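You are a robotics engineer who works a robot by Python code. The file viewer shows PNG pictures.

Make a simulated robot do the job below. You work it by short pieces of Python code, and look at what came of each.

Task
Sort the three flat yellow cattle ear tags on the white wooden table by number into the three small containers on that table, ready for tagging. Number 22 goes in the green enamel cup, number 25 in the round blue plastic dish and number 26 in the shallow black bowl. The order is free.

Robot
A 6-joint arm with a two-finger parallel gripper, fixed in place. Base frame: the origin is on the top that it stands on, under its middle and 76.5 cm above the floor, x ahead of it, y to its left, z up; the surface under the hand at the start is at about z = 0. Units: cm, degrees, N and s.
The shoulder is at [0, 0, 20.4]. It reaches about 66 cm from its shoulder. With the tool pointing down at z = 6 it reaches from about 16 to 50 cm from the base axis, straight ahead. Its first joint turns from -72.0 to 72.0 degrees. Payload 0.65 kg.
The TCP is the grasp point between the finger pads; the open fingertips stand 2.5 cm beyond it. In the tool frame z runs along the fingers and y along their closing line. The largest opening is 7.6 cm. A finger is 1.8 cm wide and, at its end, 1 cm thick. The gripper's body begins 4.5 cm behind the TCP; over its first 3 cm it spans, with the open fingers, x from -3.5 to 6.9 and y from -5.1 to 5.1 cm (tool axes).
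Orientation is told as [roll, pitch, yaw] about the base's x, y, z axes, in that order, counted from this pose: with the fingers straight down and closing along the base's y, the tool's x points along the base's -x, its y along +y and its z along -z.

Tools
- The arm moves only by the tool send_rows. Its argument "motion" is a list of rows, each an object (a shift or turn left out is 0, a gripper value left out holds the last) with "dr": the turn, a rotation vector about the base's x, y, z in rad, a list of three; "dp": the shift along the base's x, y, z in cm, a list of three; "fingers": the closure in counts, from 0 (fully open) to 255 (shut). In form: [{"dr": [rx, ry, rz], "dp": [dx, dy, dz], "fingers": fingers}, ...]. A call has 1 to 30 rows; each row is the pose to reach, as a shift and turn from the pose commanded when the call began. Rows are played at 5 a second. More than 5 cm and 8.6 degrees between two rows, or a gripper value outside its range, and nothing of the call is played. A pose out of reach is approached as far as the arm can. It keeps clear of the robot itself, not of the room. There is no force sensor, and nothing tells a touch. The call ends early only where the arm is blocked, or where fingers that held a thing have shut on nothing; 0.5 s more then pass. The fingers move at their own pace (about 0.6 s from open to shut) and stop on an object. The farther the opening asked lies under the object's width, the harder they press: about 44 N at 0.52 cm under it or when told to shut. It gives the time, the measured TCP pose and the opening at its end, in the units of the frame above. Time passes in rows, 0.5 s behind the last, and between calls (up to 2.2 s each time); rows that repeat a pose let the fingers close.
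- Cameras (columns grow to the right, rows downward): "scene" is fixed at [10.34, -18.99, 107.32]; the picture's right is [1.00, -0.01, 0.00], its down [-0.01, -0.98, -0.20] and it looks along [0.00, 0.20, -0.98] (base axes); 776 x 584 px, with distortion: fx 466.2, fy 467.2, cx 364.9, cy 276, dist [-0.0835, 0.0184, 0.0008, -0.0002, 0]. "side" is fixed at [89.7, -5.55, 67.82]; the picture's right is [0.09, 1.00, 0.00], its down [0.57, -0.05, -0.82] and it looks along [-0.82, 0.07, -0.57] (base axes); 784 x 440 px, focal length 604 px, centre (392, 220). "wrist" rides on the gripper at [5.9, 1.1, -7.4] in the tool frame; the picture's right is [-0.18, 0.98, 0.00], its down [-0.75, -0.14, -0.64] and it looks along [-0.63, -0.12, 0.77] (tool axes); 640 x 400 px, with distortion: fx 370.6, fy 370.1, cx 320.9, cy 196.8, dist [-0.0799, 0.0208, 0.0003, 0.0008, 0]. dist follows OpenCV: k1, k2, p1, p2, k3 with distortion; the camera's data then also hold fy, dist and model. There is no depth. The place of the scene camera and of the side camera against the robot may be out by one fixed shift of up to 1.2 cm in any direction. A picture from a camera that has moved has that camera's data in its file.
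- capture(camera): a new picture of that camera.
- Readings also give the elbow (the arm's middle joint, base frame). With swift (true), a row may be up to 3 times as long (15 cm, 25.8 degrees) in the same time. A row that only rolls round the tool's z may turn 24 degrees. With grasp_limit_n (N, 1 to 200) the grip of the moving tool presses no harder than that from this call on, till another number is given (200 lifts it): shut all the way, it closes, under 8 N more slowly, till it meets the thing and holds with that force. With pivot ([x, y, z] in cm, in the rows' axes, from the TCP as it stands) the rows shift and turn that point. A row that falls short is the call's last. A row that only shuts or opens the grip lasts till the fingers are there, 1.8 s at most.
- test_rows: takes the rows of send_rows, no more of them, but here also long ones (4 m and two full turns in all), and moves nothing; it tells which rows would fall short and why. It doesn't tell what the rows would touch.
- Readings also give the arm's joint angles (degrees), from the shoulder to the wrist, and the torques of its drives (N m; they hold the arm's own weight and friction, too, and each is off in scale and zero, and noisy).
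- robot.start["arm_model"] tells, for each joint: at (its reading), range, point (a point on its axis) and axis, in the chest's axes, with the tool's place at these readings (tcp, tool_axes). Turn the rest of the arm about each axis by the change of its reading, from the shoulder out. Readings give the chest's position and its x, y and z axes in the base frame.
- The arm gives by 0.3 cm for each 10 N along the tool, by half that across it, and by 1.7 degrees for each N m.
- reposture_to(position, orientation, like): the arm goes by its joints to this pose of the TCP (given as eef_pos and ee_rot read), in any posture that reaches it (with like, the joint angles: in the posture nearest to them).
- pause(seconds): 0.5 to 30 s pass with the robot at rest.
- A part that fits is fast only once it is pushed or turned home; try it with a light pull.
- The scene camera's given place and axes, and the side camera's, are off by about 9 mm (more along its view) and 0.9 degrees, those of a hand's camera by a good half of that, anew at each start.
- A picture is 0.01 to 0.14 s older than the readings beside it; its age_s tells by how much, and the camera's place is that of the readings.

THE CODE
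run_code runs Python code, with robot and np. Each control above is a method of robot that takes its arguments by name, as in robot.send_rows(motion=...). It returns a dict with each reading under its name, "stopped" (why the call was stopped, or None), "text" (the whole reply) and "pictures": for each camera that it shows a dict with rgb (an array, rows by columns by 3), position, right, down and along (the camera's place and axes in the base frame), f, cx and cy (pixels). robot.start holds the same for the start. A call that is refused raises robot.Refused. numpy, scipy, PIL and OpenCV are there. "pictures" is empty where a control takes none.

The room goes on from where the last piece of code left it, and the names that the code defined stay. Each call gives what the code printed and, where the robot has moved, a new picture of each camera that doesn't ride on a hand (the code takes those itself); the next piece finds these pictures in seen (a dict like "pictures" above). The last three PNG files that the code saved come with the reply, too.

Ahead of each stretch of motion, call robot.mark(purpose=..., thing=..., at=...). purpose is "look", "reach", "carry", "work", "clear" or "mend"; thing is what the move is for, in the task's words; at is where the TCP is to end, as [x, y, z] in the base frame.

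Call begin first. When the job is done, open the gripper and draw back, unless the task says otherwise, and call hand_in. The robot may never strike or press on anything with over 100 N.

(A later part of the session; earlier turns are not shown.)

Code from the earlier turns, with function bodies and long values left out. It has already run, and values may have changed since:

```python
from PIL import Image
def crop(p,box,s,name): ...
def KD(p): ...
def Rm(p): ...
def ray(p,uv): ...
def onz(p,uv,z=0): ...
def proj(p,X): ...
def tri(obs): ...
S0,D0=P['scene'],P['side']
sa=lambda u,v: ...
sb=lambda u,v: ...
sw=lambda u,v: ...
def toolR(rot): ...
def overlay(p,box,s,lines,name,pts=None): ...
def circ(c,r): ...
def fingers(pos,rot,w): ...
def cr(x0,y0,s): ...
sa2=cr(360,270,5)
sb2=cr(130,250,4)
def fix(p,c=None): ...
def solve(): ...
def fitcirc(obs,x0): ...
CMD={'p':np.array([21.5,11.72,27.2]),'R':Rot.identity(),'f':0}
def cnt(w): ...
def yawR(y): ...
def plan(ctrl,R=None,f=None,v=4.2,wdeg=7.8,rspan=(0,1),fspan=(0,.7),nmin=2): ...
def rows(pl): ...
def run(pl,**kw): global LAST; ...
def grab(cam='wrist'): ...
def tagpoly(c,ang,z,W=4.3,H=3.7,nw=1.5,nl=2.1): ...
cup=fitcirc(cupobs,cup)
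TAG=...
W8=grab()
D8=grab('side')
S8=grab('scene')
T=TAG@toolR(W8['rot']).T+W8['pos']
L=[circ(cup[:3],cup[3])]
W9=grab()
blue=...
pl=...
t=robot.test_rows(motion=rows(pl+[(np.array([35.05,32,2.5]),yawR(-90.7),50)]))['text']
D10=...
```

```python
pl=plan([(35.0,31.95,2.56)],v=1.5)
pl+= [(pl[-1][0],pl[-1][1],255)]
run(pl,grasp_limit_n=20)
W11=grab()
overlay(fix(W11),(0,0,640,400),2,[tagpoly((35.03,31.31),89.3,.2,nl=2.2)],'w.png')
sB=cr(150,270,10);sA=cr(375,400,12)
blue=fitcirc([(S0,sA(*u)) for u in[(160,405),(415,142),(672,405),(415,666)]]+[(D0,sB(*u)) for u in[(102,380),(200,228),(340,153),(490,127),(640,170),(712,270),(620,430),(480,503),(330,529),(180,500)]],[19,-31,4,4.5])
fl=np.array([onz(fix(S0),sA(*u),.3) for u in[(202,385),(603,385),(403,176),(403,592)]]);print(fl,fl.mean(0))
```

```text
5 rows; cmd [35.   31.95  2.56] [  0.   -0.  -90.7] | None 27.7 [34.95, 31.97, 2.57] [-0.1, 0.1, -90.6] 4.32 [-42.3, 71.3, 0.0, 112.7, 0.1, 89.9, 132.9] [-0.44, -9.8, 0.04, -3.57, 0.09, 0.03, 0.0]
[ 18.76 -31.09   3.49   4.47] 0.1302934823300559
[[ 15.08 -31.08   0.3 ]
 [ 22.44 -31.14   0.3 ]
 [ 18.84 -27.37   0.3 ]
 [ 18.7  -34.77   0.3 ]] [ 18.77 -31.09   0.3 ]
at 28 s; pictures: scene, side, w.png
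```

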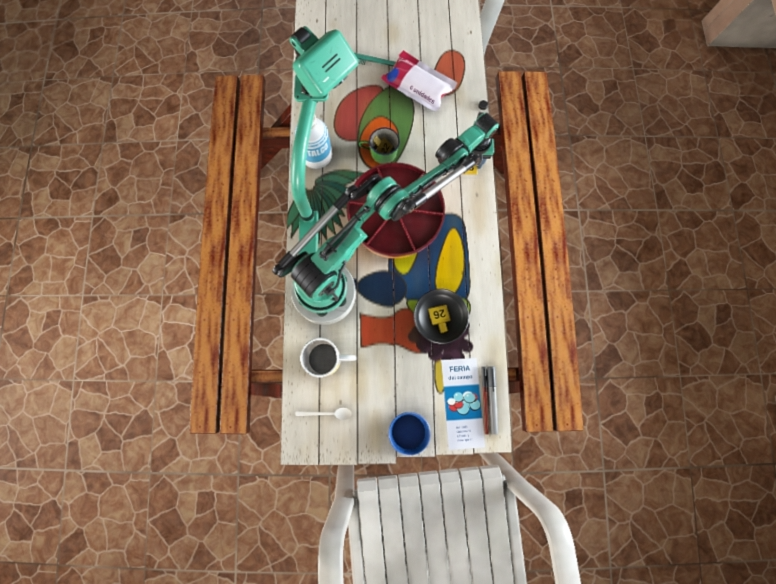

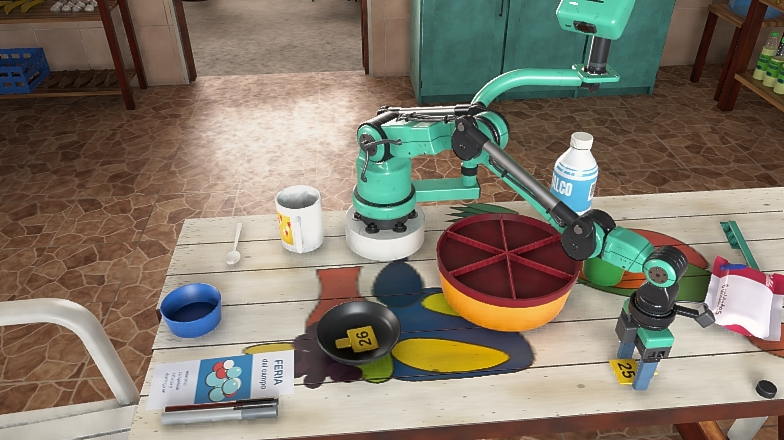

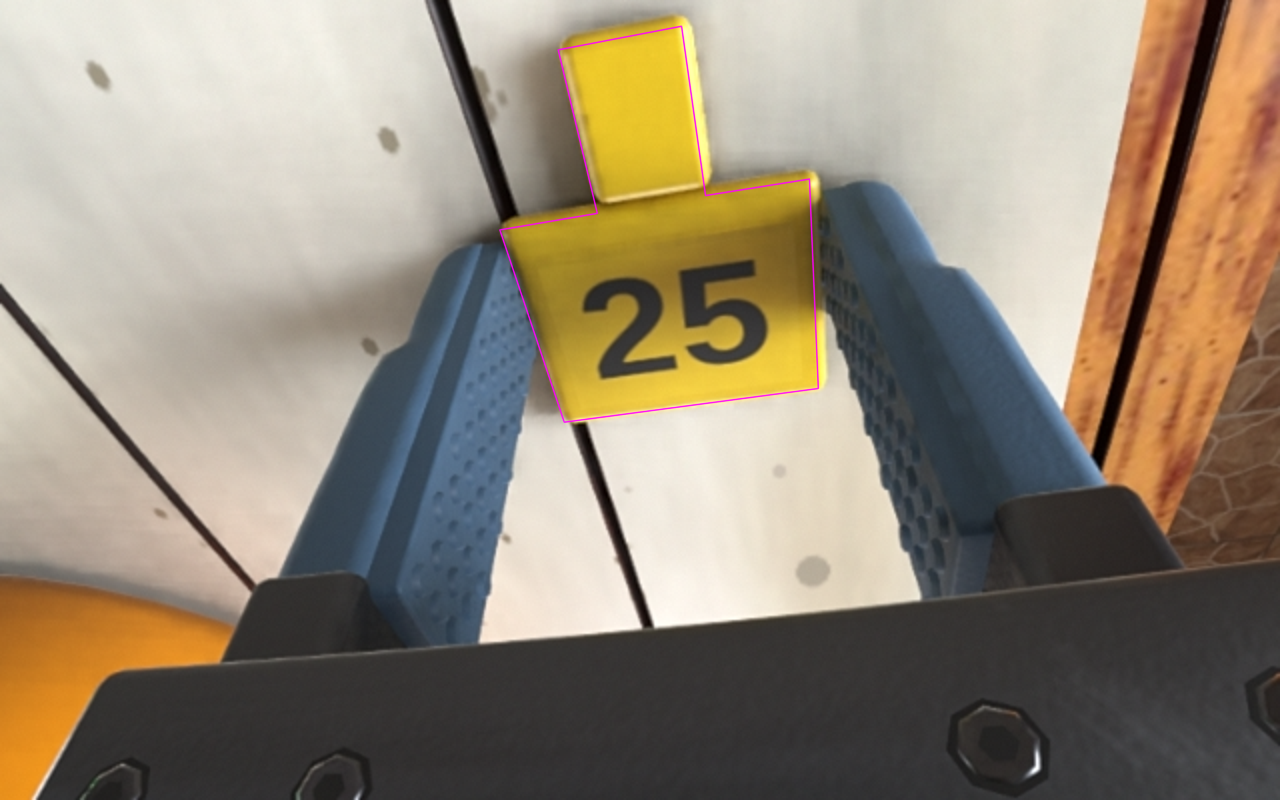

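```python
pl=plan([(35,31.95,11),(34.5,18,13.5),(28,-12,13.5),(18.76,-31.15,12),(18.76,-31.15,7.5)],v=4.3)
t=robot.test_rows(motion=rows(pl))['text'];print(t)
if 'every row' in t:
    robot.mark(purpose='carry',thing='ear tag number 25 to the round blue plastic dish',at=[18.76,-31.15,3.5])
    run(pl)
    W12=grab();D12=grab('side');S12=grab('scene')
    L=fingers(W12['pos'],W12['rot'],W12['w'])+[circ(blue[:3],blue[3]),circ((*blue[:2],.3),3.7)]
    overlay(fix(W12),(0,0,640,400),2,L,'w.png')
    overlay(fix(D12),(130,230,250,350),8,L,'a.png')
    overlay(fix(S12),(375,400,455,480),11,L,'b.png')
```

```text
every row is in reach
20 rows; cmd [ 18.76 -31.15   7.5 ] [  0.   -0.  -90.7] | None 32.1 [18.83, -31.17, 7.27] [-0.1, 0.1, -90.6] 4.32 [58.9, 34.1, 0.0, 130.5, 0.0, 90.1, 31.7] [-0.35, -7.4, 0.04, -3.41, 0.08, 0.06, 0.01]
at 32 s; pictures: scene, side, w.png, a.png, b.png
```

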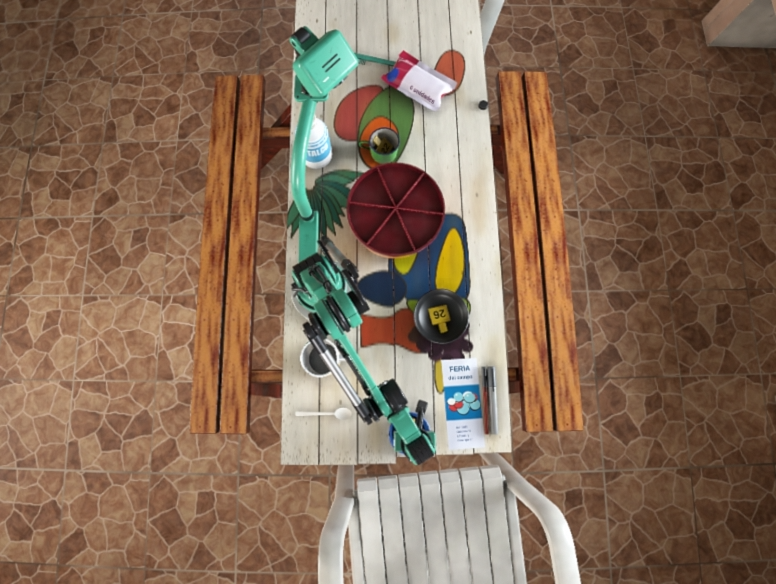

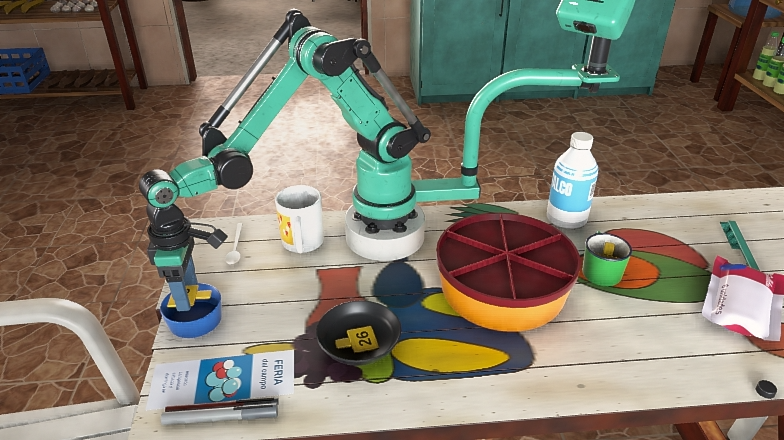

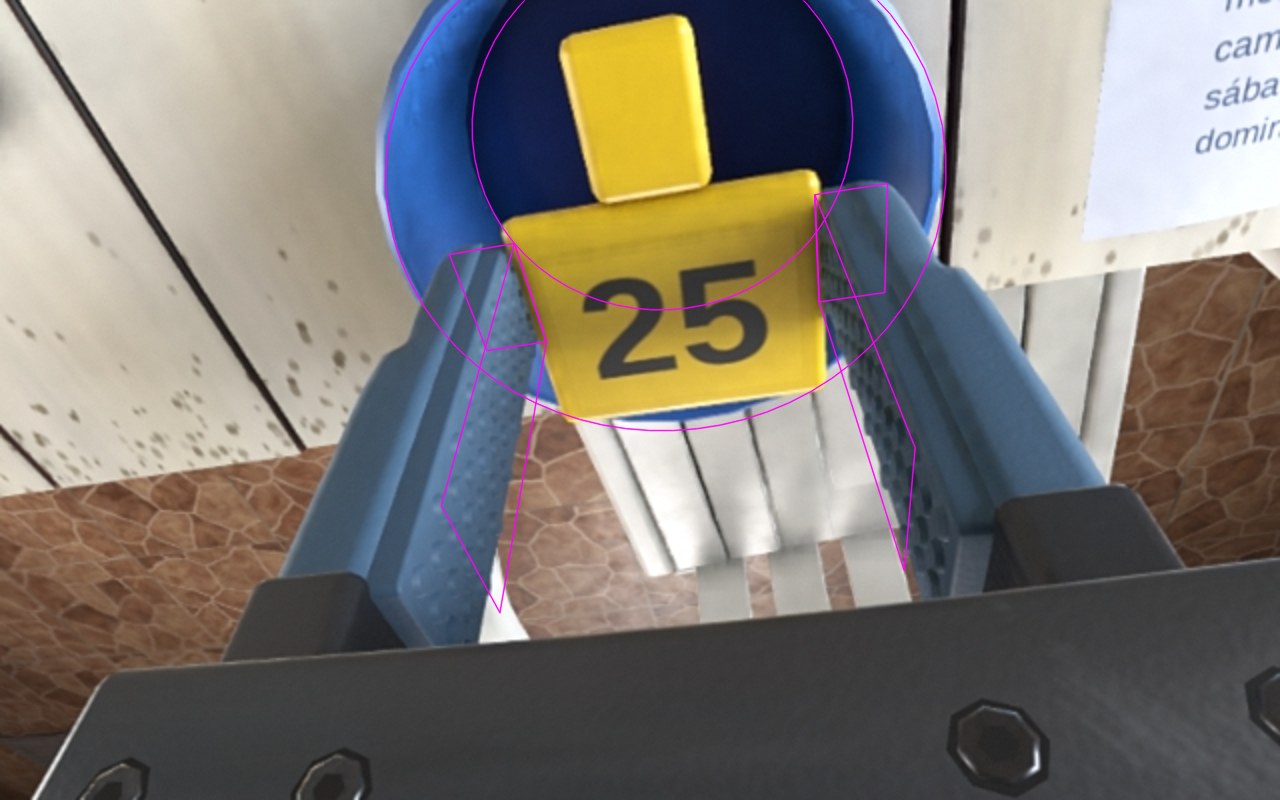

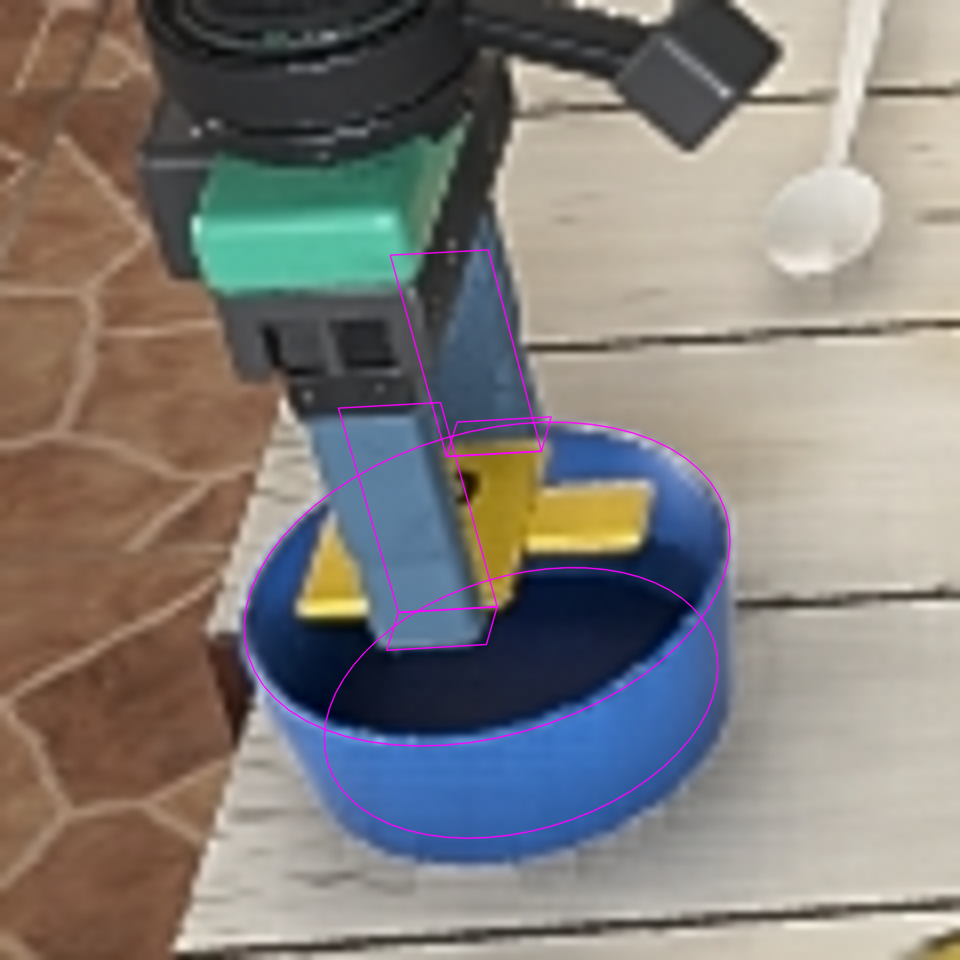

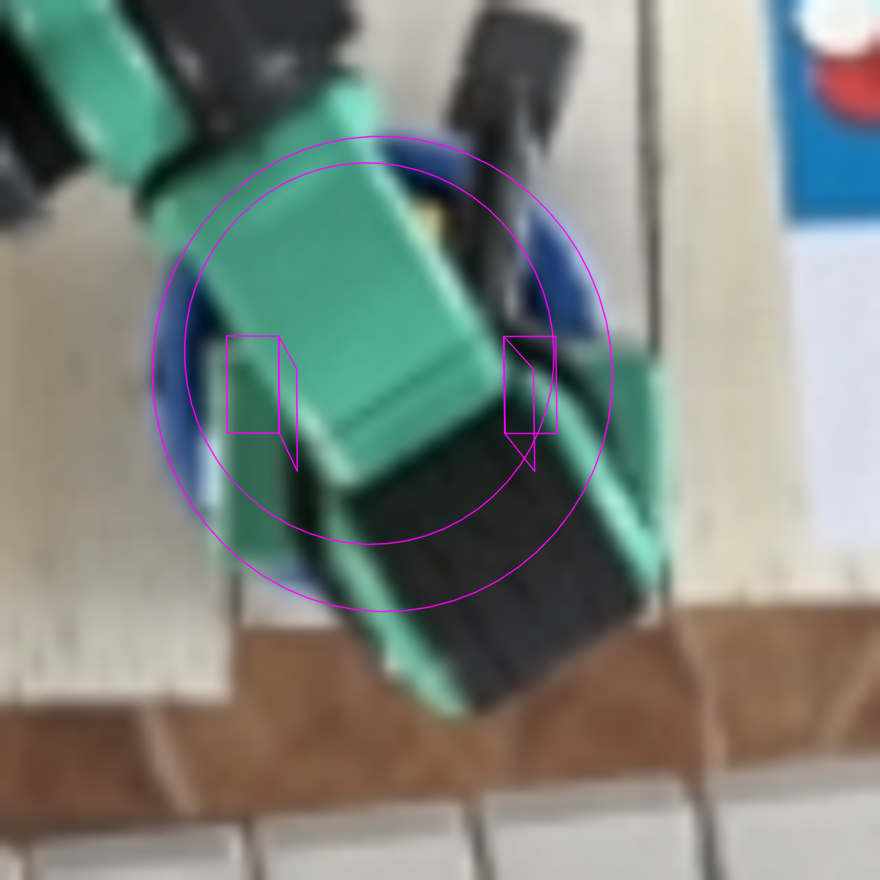

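```python
run(plan([(18.74,-30.97,6.3),(18.74,-30.97,3.45)],v=1.5))
W13=grab();D13=grab('side')
L=[circ(blue[:3],blue[3])]
overlay(fix(W13),(0,0,640,400),2,L,'w.png')
overlay(fix(D13),(130,230,250,350),8,L,'a.png')
```

```text
4 rows; cmd [ 18.74 -30.97   3.45] [  0.   -0.  -90.7] | None 33.3 [18.91, -30.89, 3.47] [-0.1, 0.1, -90.6] 4.32 [58.7, 41.9, 0.0, 139.9, 0.1, 90.1, 32.0] [-0.81, -6.98, 0.0, -2.6, 0.07, 0.09, 0.06]
at 33 s; pictures: scene, side, w.png, a.png
```

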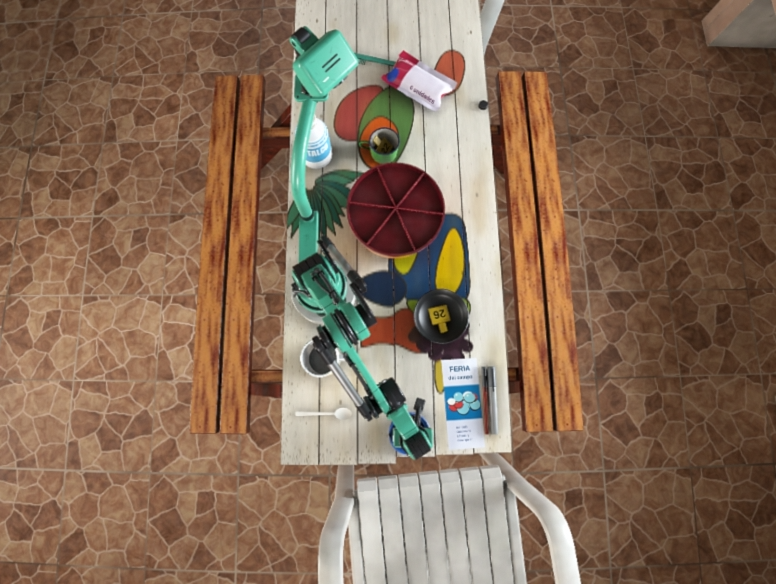

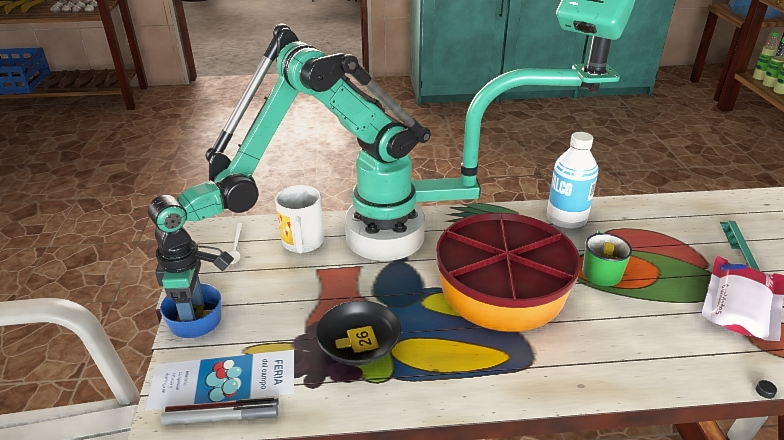

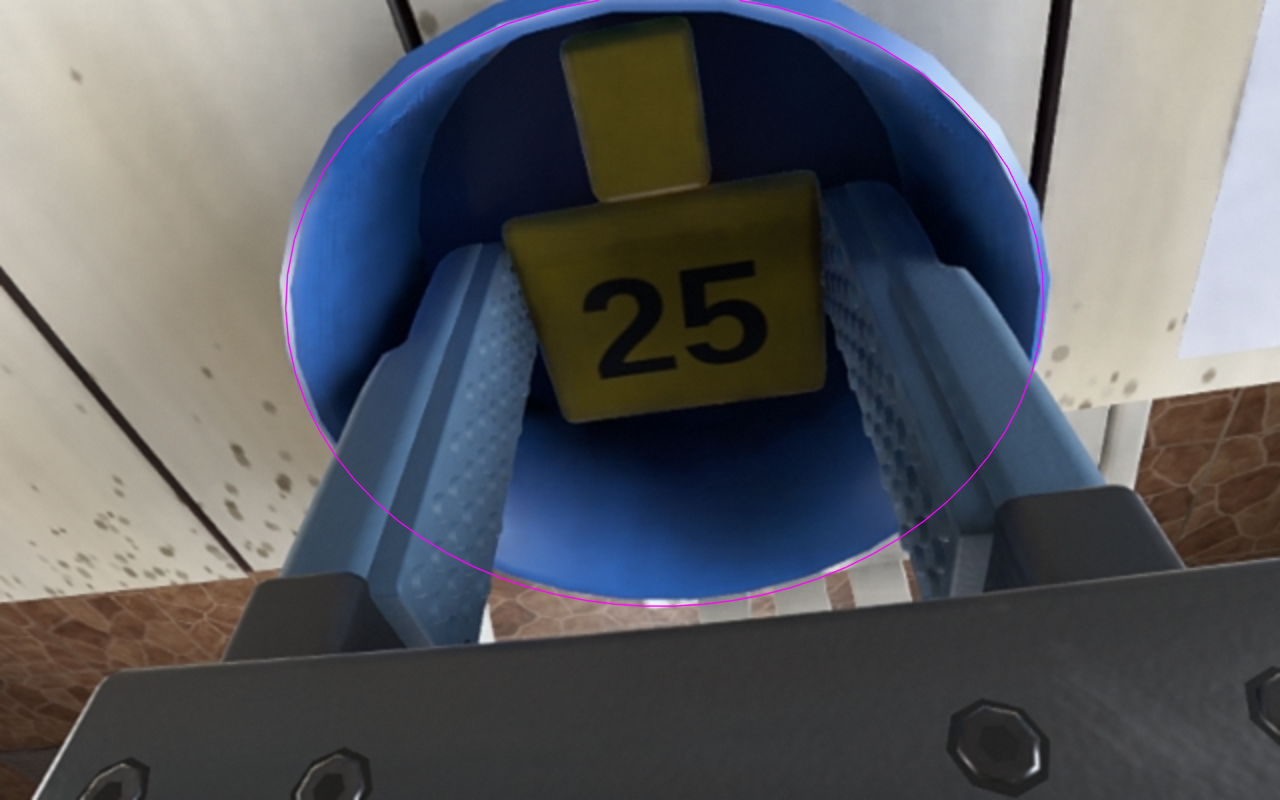

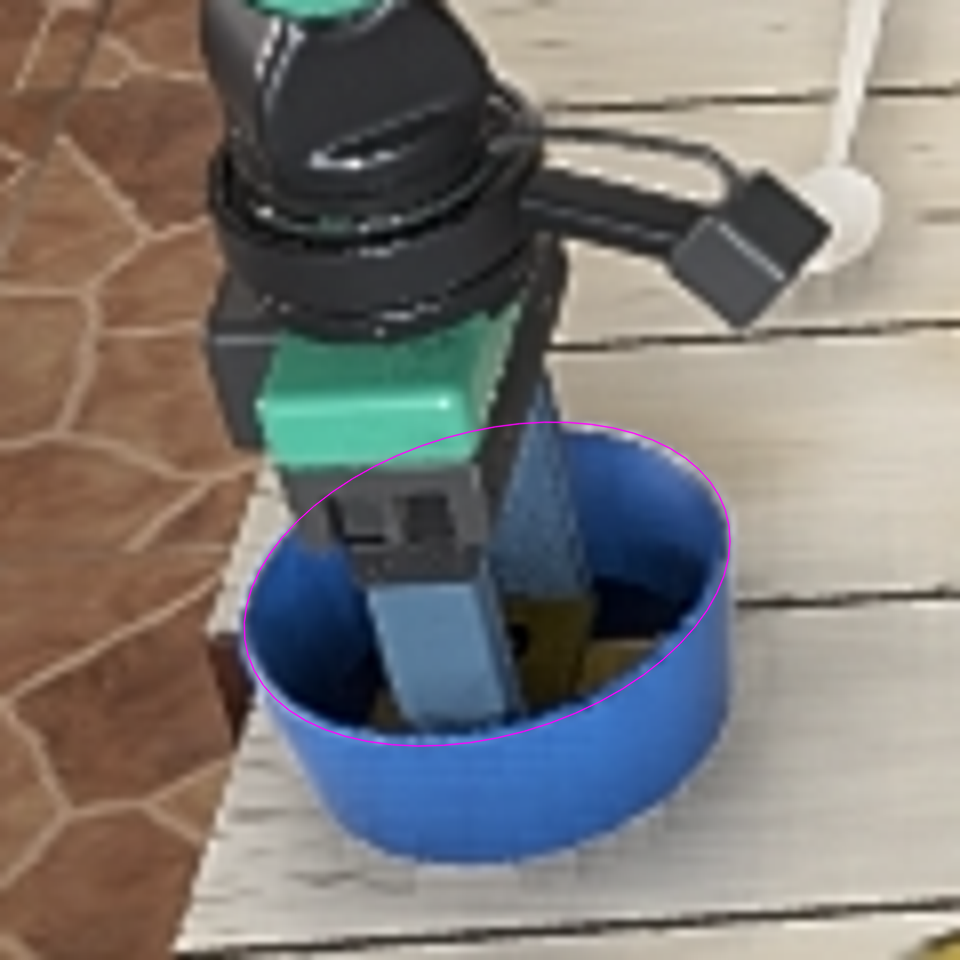

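```python
robot.mark(purpose='clear',thing='ear tag number 25',at=CMD['p'].tolist())
run([(CMD['p'].copy(),CMD['R'],cnt(4.8))])
W14=grab()
overlay(fix(W14),(0,0,640,400),2,L,'w.png')
```

```text
1 rows; cmd [ 18.74 -30.97   3.45] [  0.   -0.  -90.7] | None 34.0 [18.92, -30.88, 3.47] [-0.1, 0.1, -90.6] 4.58 [58.7, 41.9, 0.0, 139.9, 0.0, 90.1, 32.0] [-0.43, -6.9, 0.1, -2.45, 0.05, 0.07, 0.0]
at 34 s; pictures: scene, side, w.png
```

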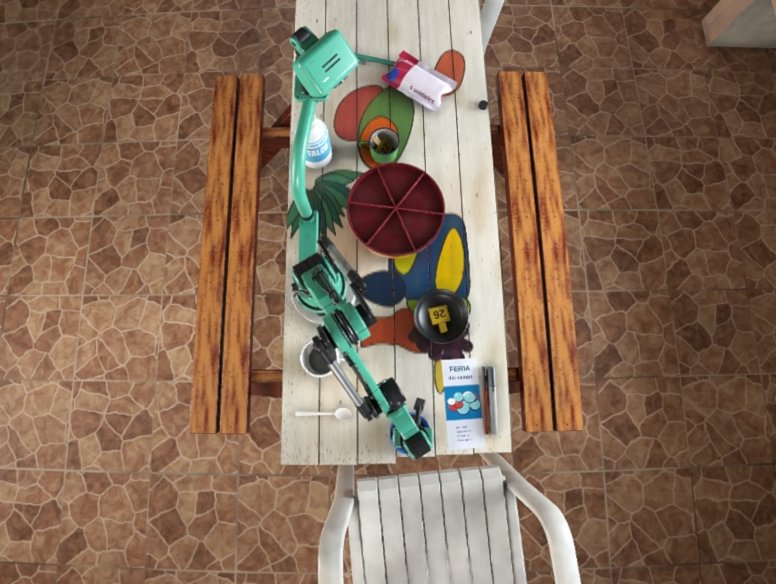

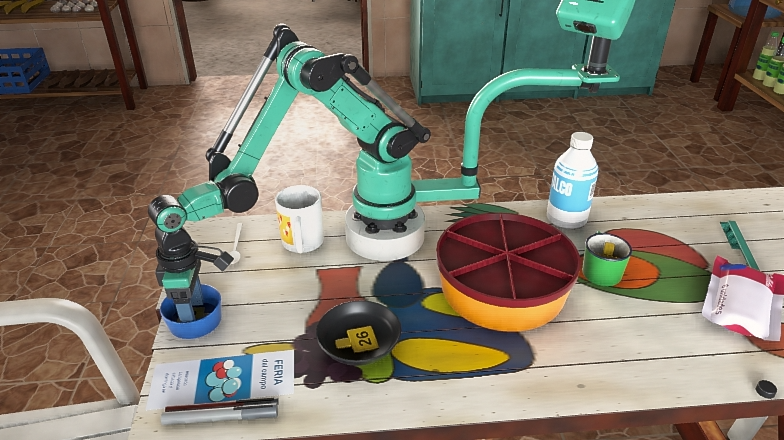

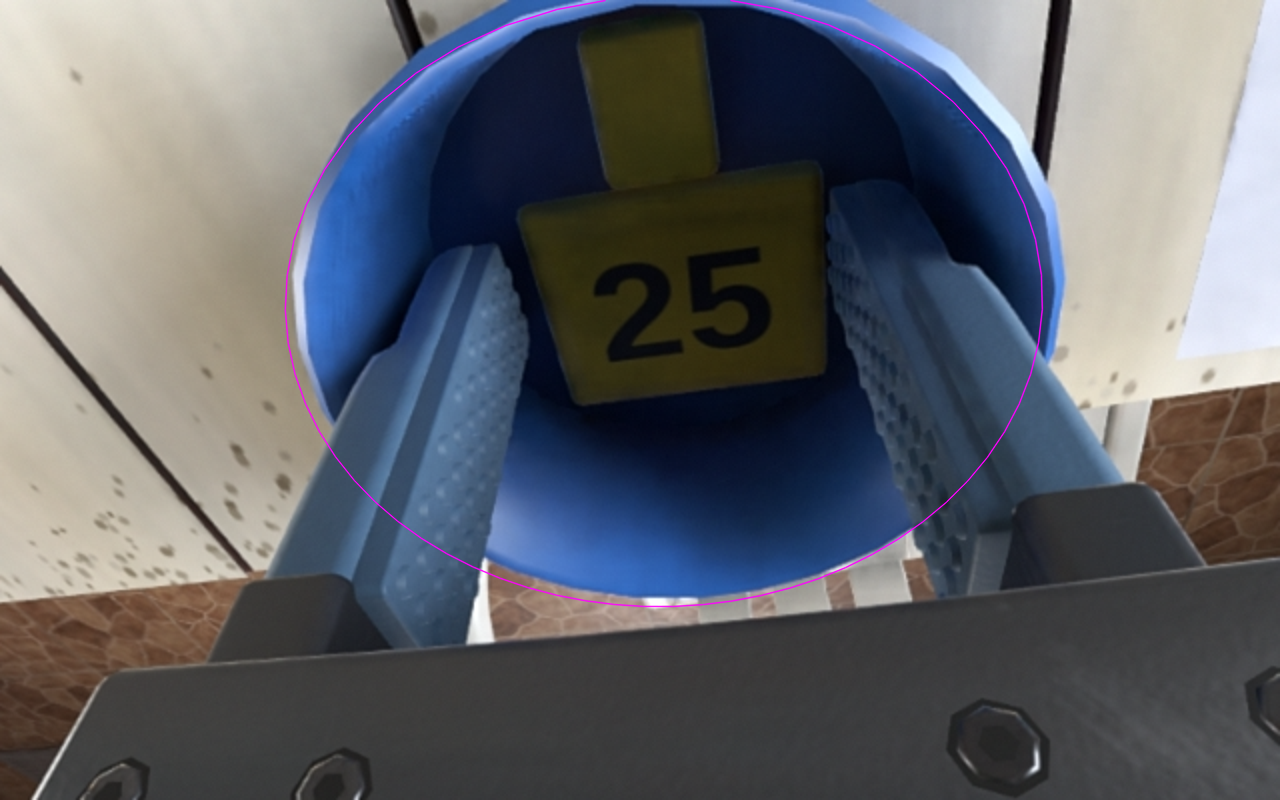

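```python
r=robot.capture(camera='wrist');print(r['text']);print(W14['w'])
W15=grab()
Image.fromarray((255*(W15['rgb']/255.)**.5).astype(np.uint8)).resize((1280,800),Image.BICUBIC).save('w.png')
overlay(fix(grab('side')),(130,230,250,350),8,L,'a.png')
```

```text
taken
4.58
at 34 s; pictures: w.png, a.png
```

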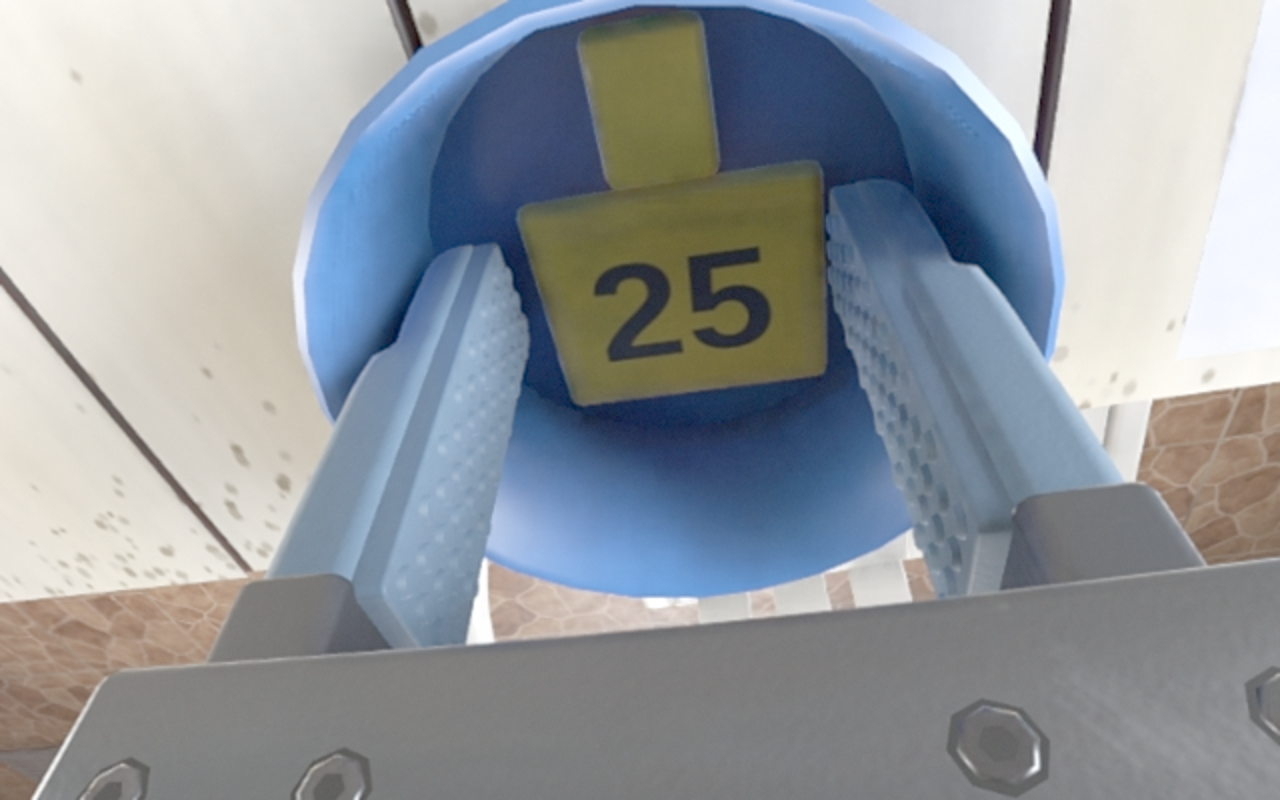

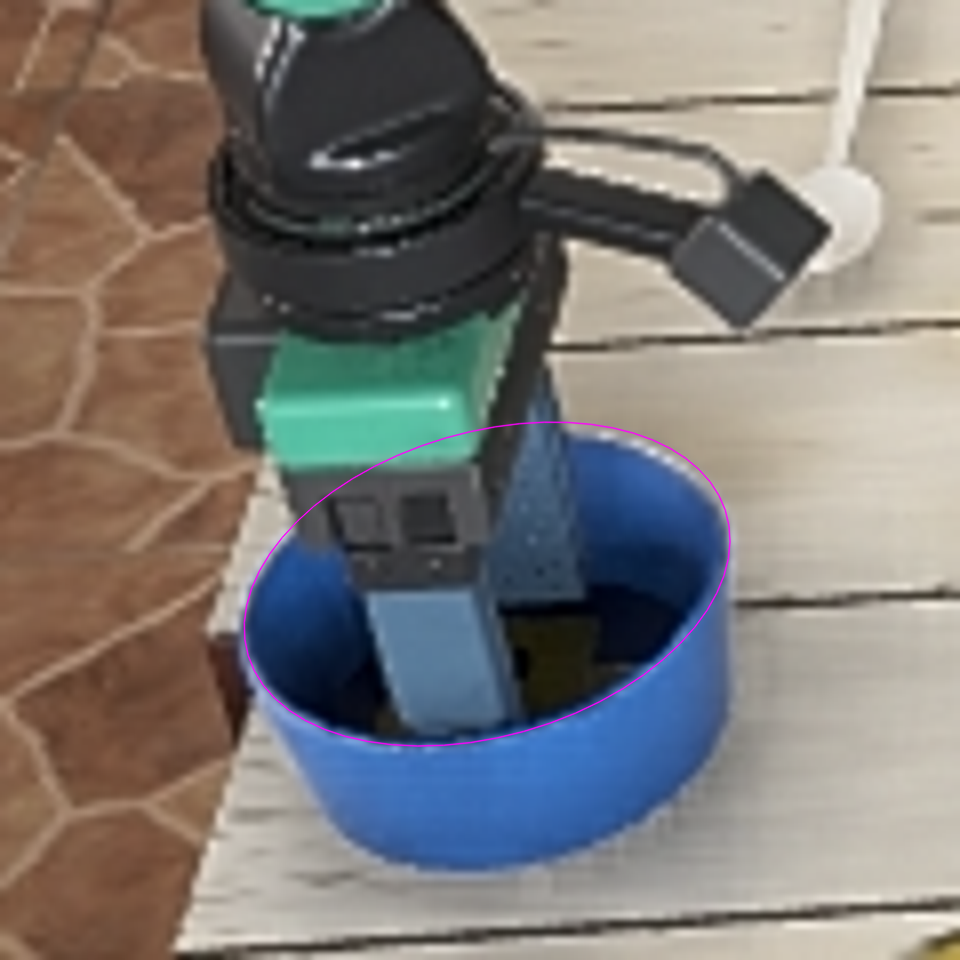

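```python
robot.mark(purpose='clear',thing='ear tag number 25',at=[21.5,-24,20])
r=run([(CMD['p'].copy(),CMD['R'],cnt(4.0))])
if r['grip_width']<4.15:
    run(plan([(18.74,-30.97,16),(21.5,-24,20)],f=0,fspan=(.4,.9),v=3.6))
W16=grab();D16=grab('side');S16=grab('scene')
crop(W16,(0,0,640,400),2,'w.png')
crop(D16,(130,180,700,430),2,'a.png')
a=Image.fromarray(np.hstack([S0['rgb'][40:480,270:520],S16['rgb'][40:480,270:520]]));a.resize((1500,1320),Image.BICUBIC).save('b.png')
```

```text
1 rows; cmd [ 18.74 -30.97   3.45] [  0.   -0.  -90.7] | None 34.6 [18.92, -30.89, 3.47] [-0.1, 0.1, -90.6] 4.19 [58.7, 41.9, 0.0, 139.9, 0.0, 90.1, 32.0] [-0.45, -7.15, 0.04, -2.67, 0.1, 0.04, -0.01]
at 35 s; pictures: scene, side, w.png, a.png, b.png
```

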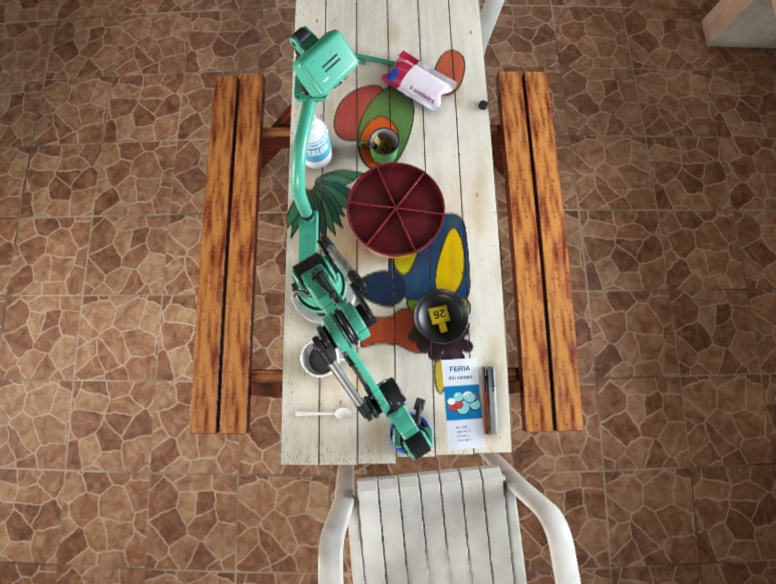

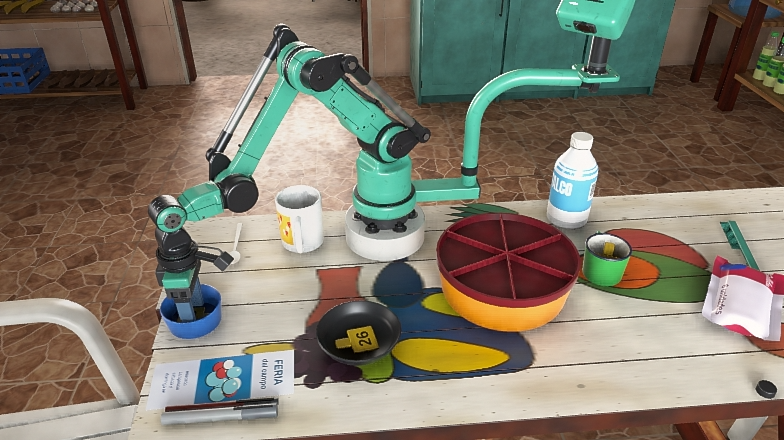

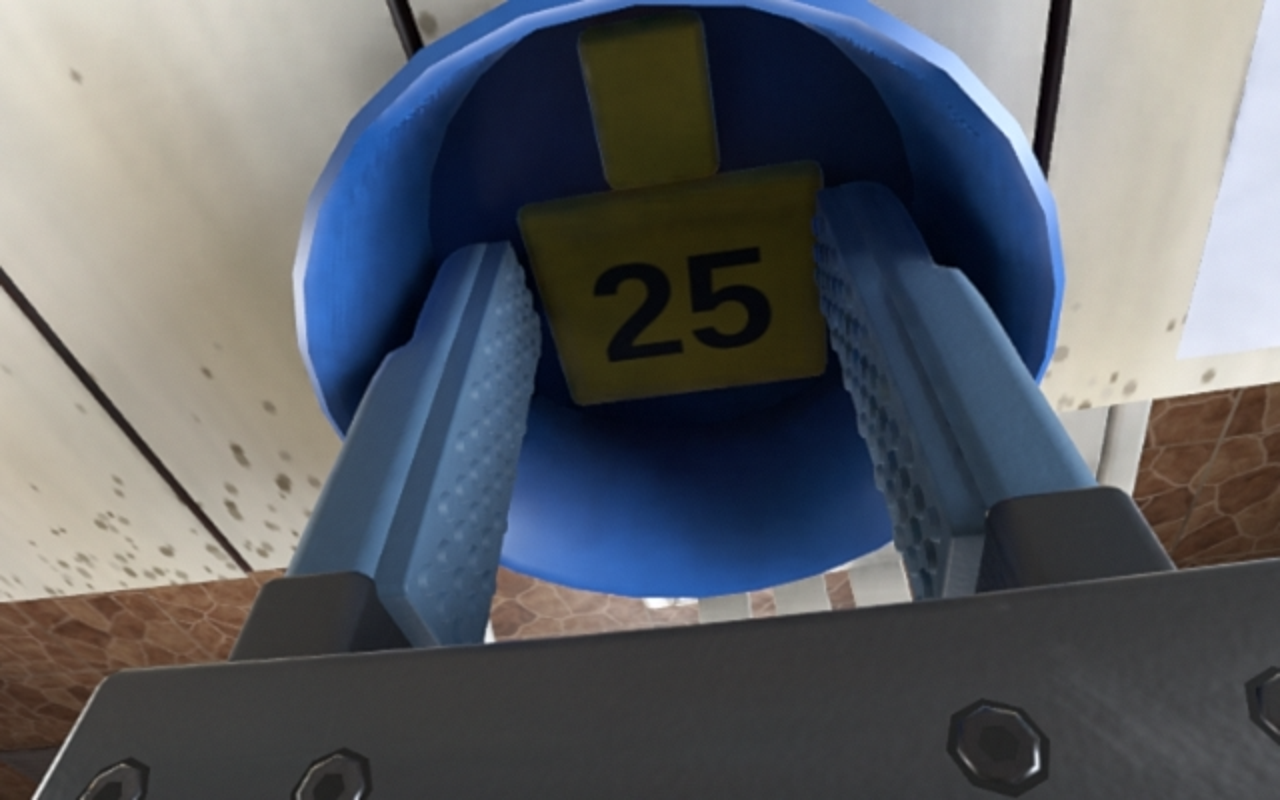

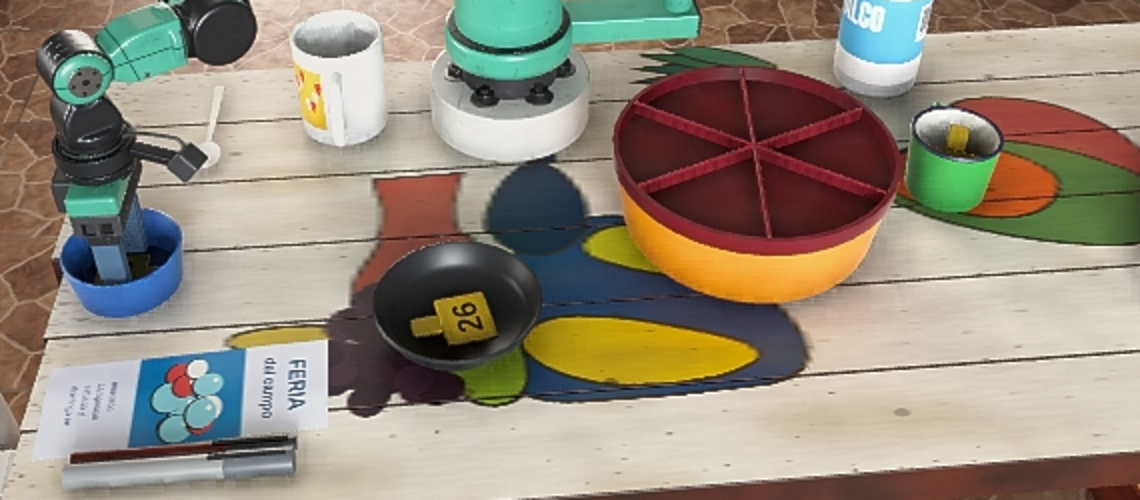

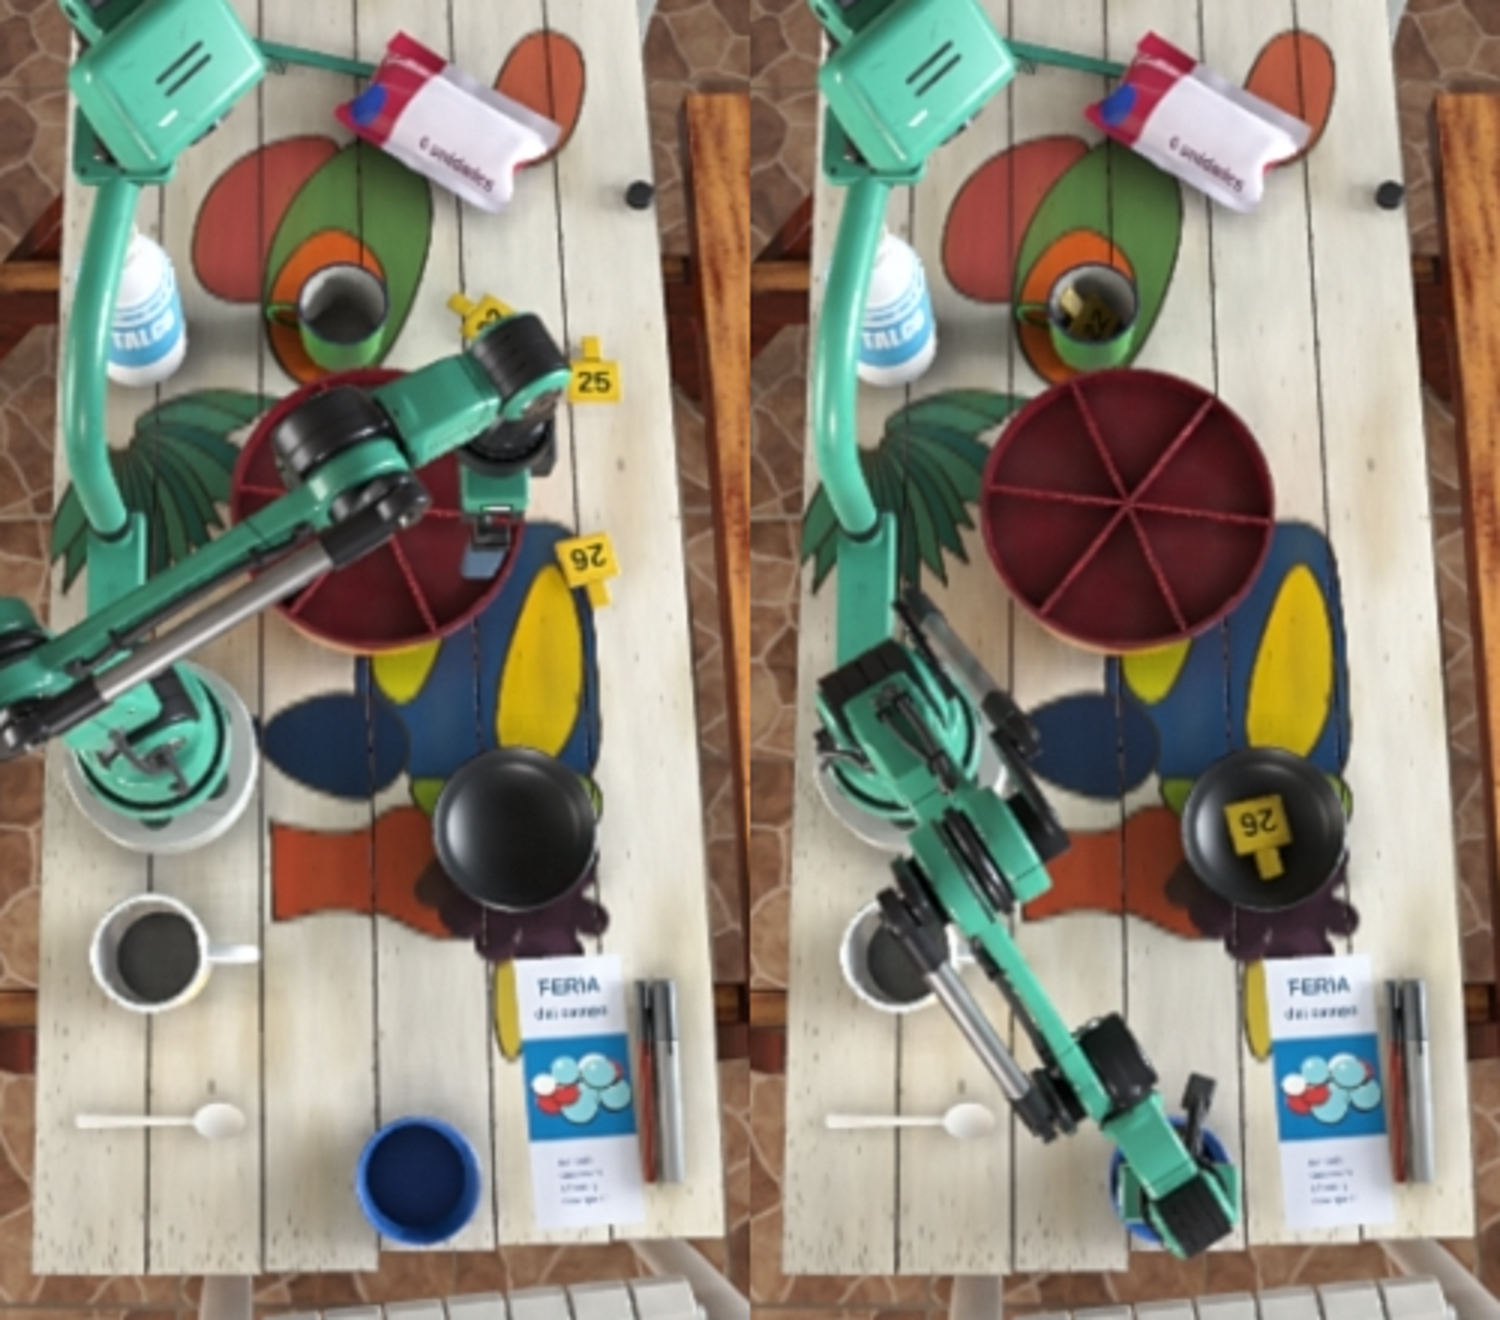

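```python
robot.mark(purpose='clear',thing='ear tag number 25',at=[21.5,-24,20])
run(plan([(18.74,-30.97,9),(18.74,-30.97,16),(21.5,-24,20)],f=0,fspan=(.4,.9),v=3.6))
W16=grab();D16=grab('side');S16=grab('scene')
crop(W16,(0,0,640,400),2,'w.png')
crop(D16,(130,180,700,430),2,'a.png')
a=Image.fromarray(np.hstack([S0['rgb'][40:480,270:520],S16['rgb'][40:480,270:520]]));a.resize((1500,1320),Image.BICUBIC).save('b.png')
print(tri([(fix(D10),cr(560,220,6)(272,132)),(fix(W9),sw(662,198))]))
```

```text
8 rows; cmd [ 21.5 -24.   20. ] [  0.   -0.  -90.7] | None 36.7 [21.65, -23.87, 19.87] [-0.2, 0.1, -90.6] 7.59 [48.0, 7.5, 0.0, 100.6, 0.0, 90.1, 42.6] [-0.03, -4.77, 0.02, -3.52, 0.16, 0.12, -0.06]
(array([11.18, 36.32,  4.38]), [0.03, 0.03])
at 37 s; pictures: scene, side, w.png, a.png, b.png
```

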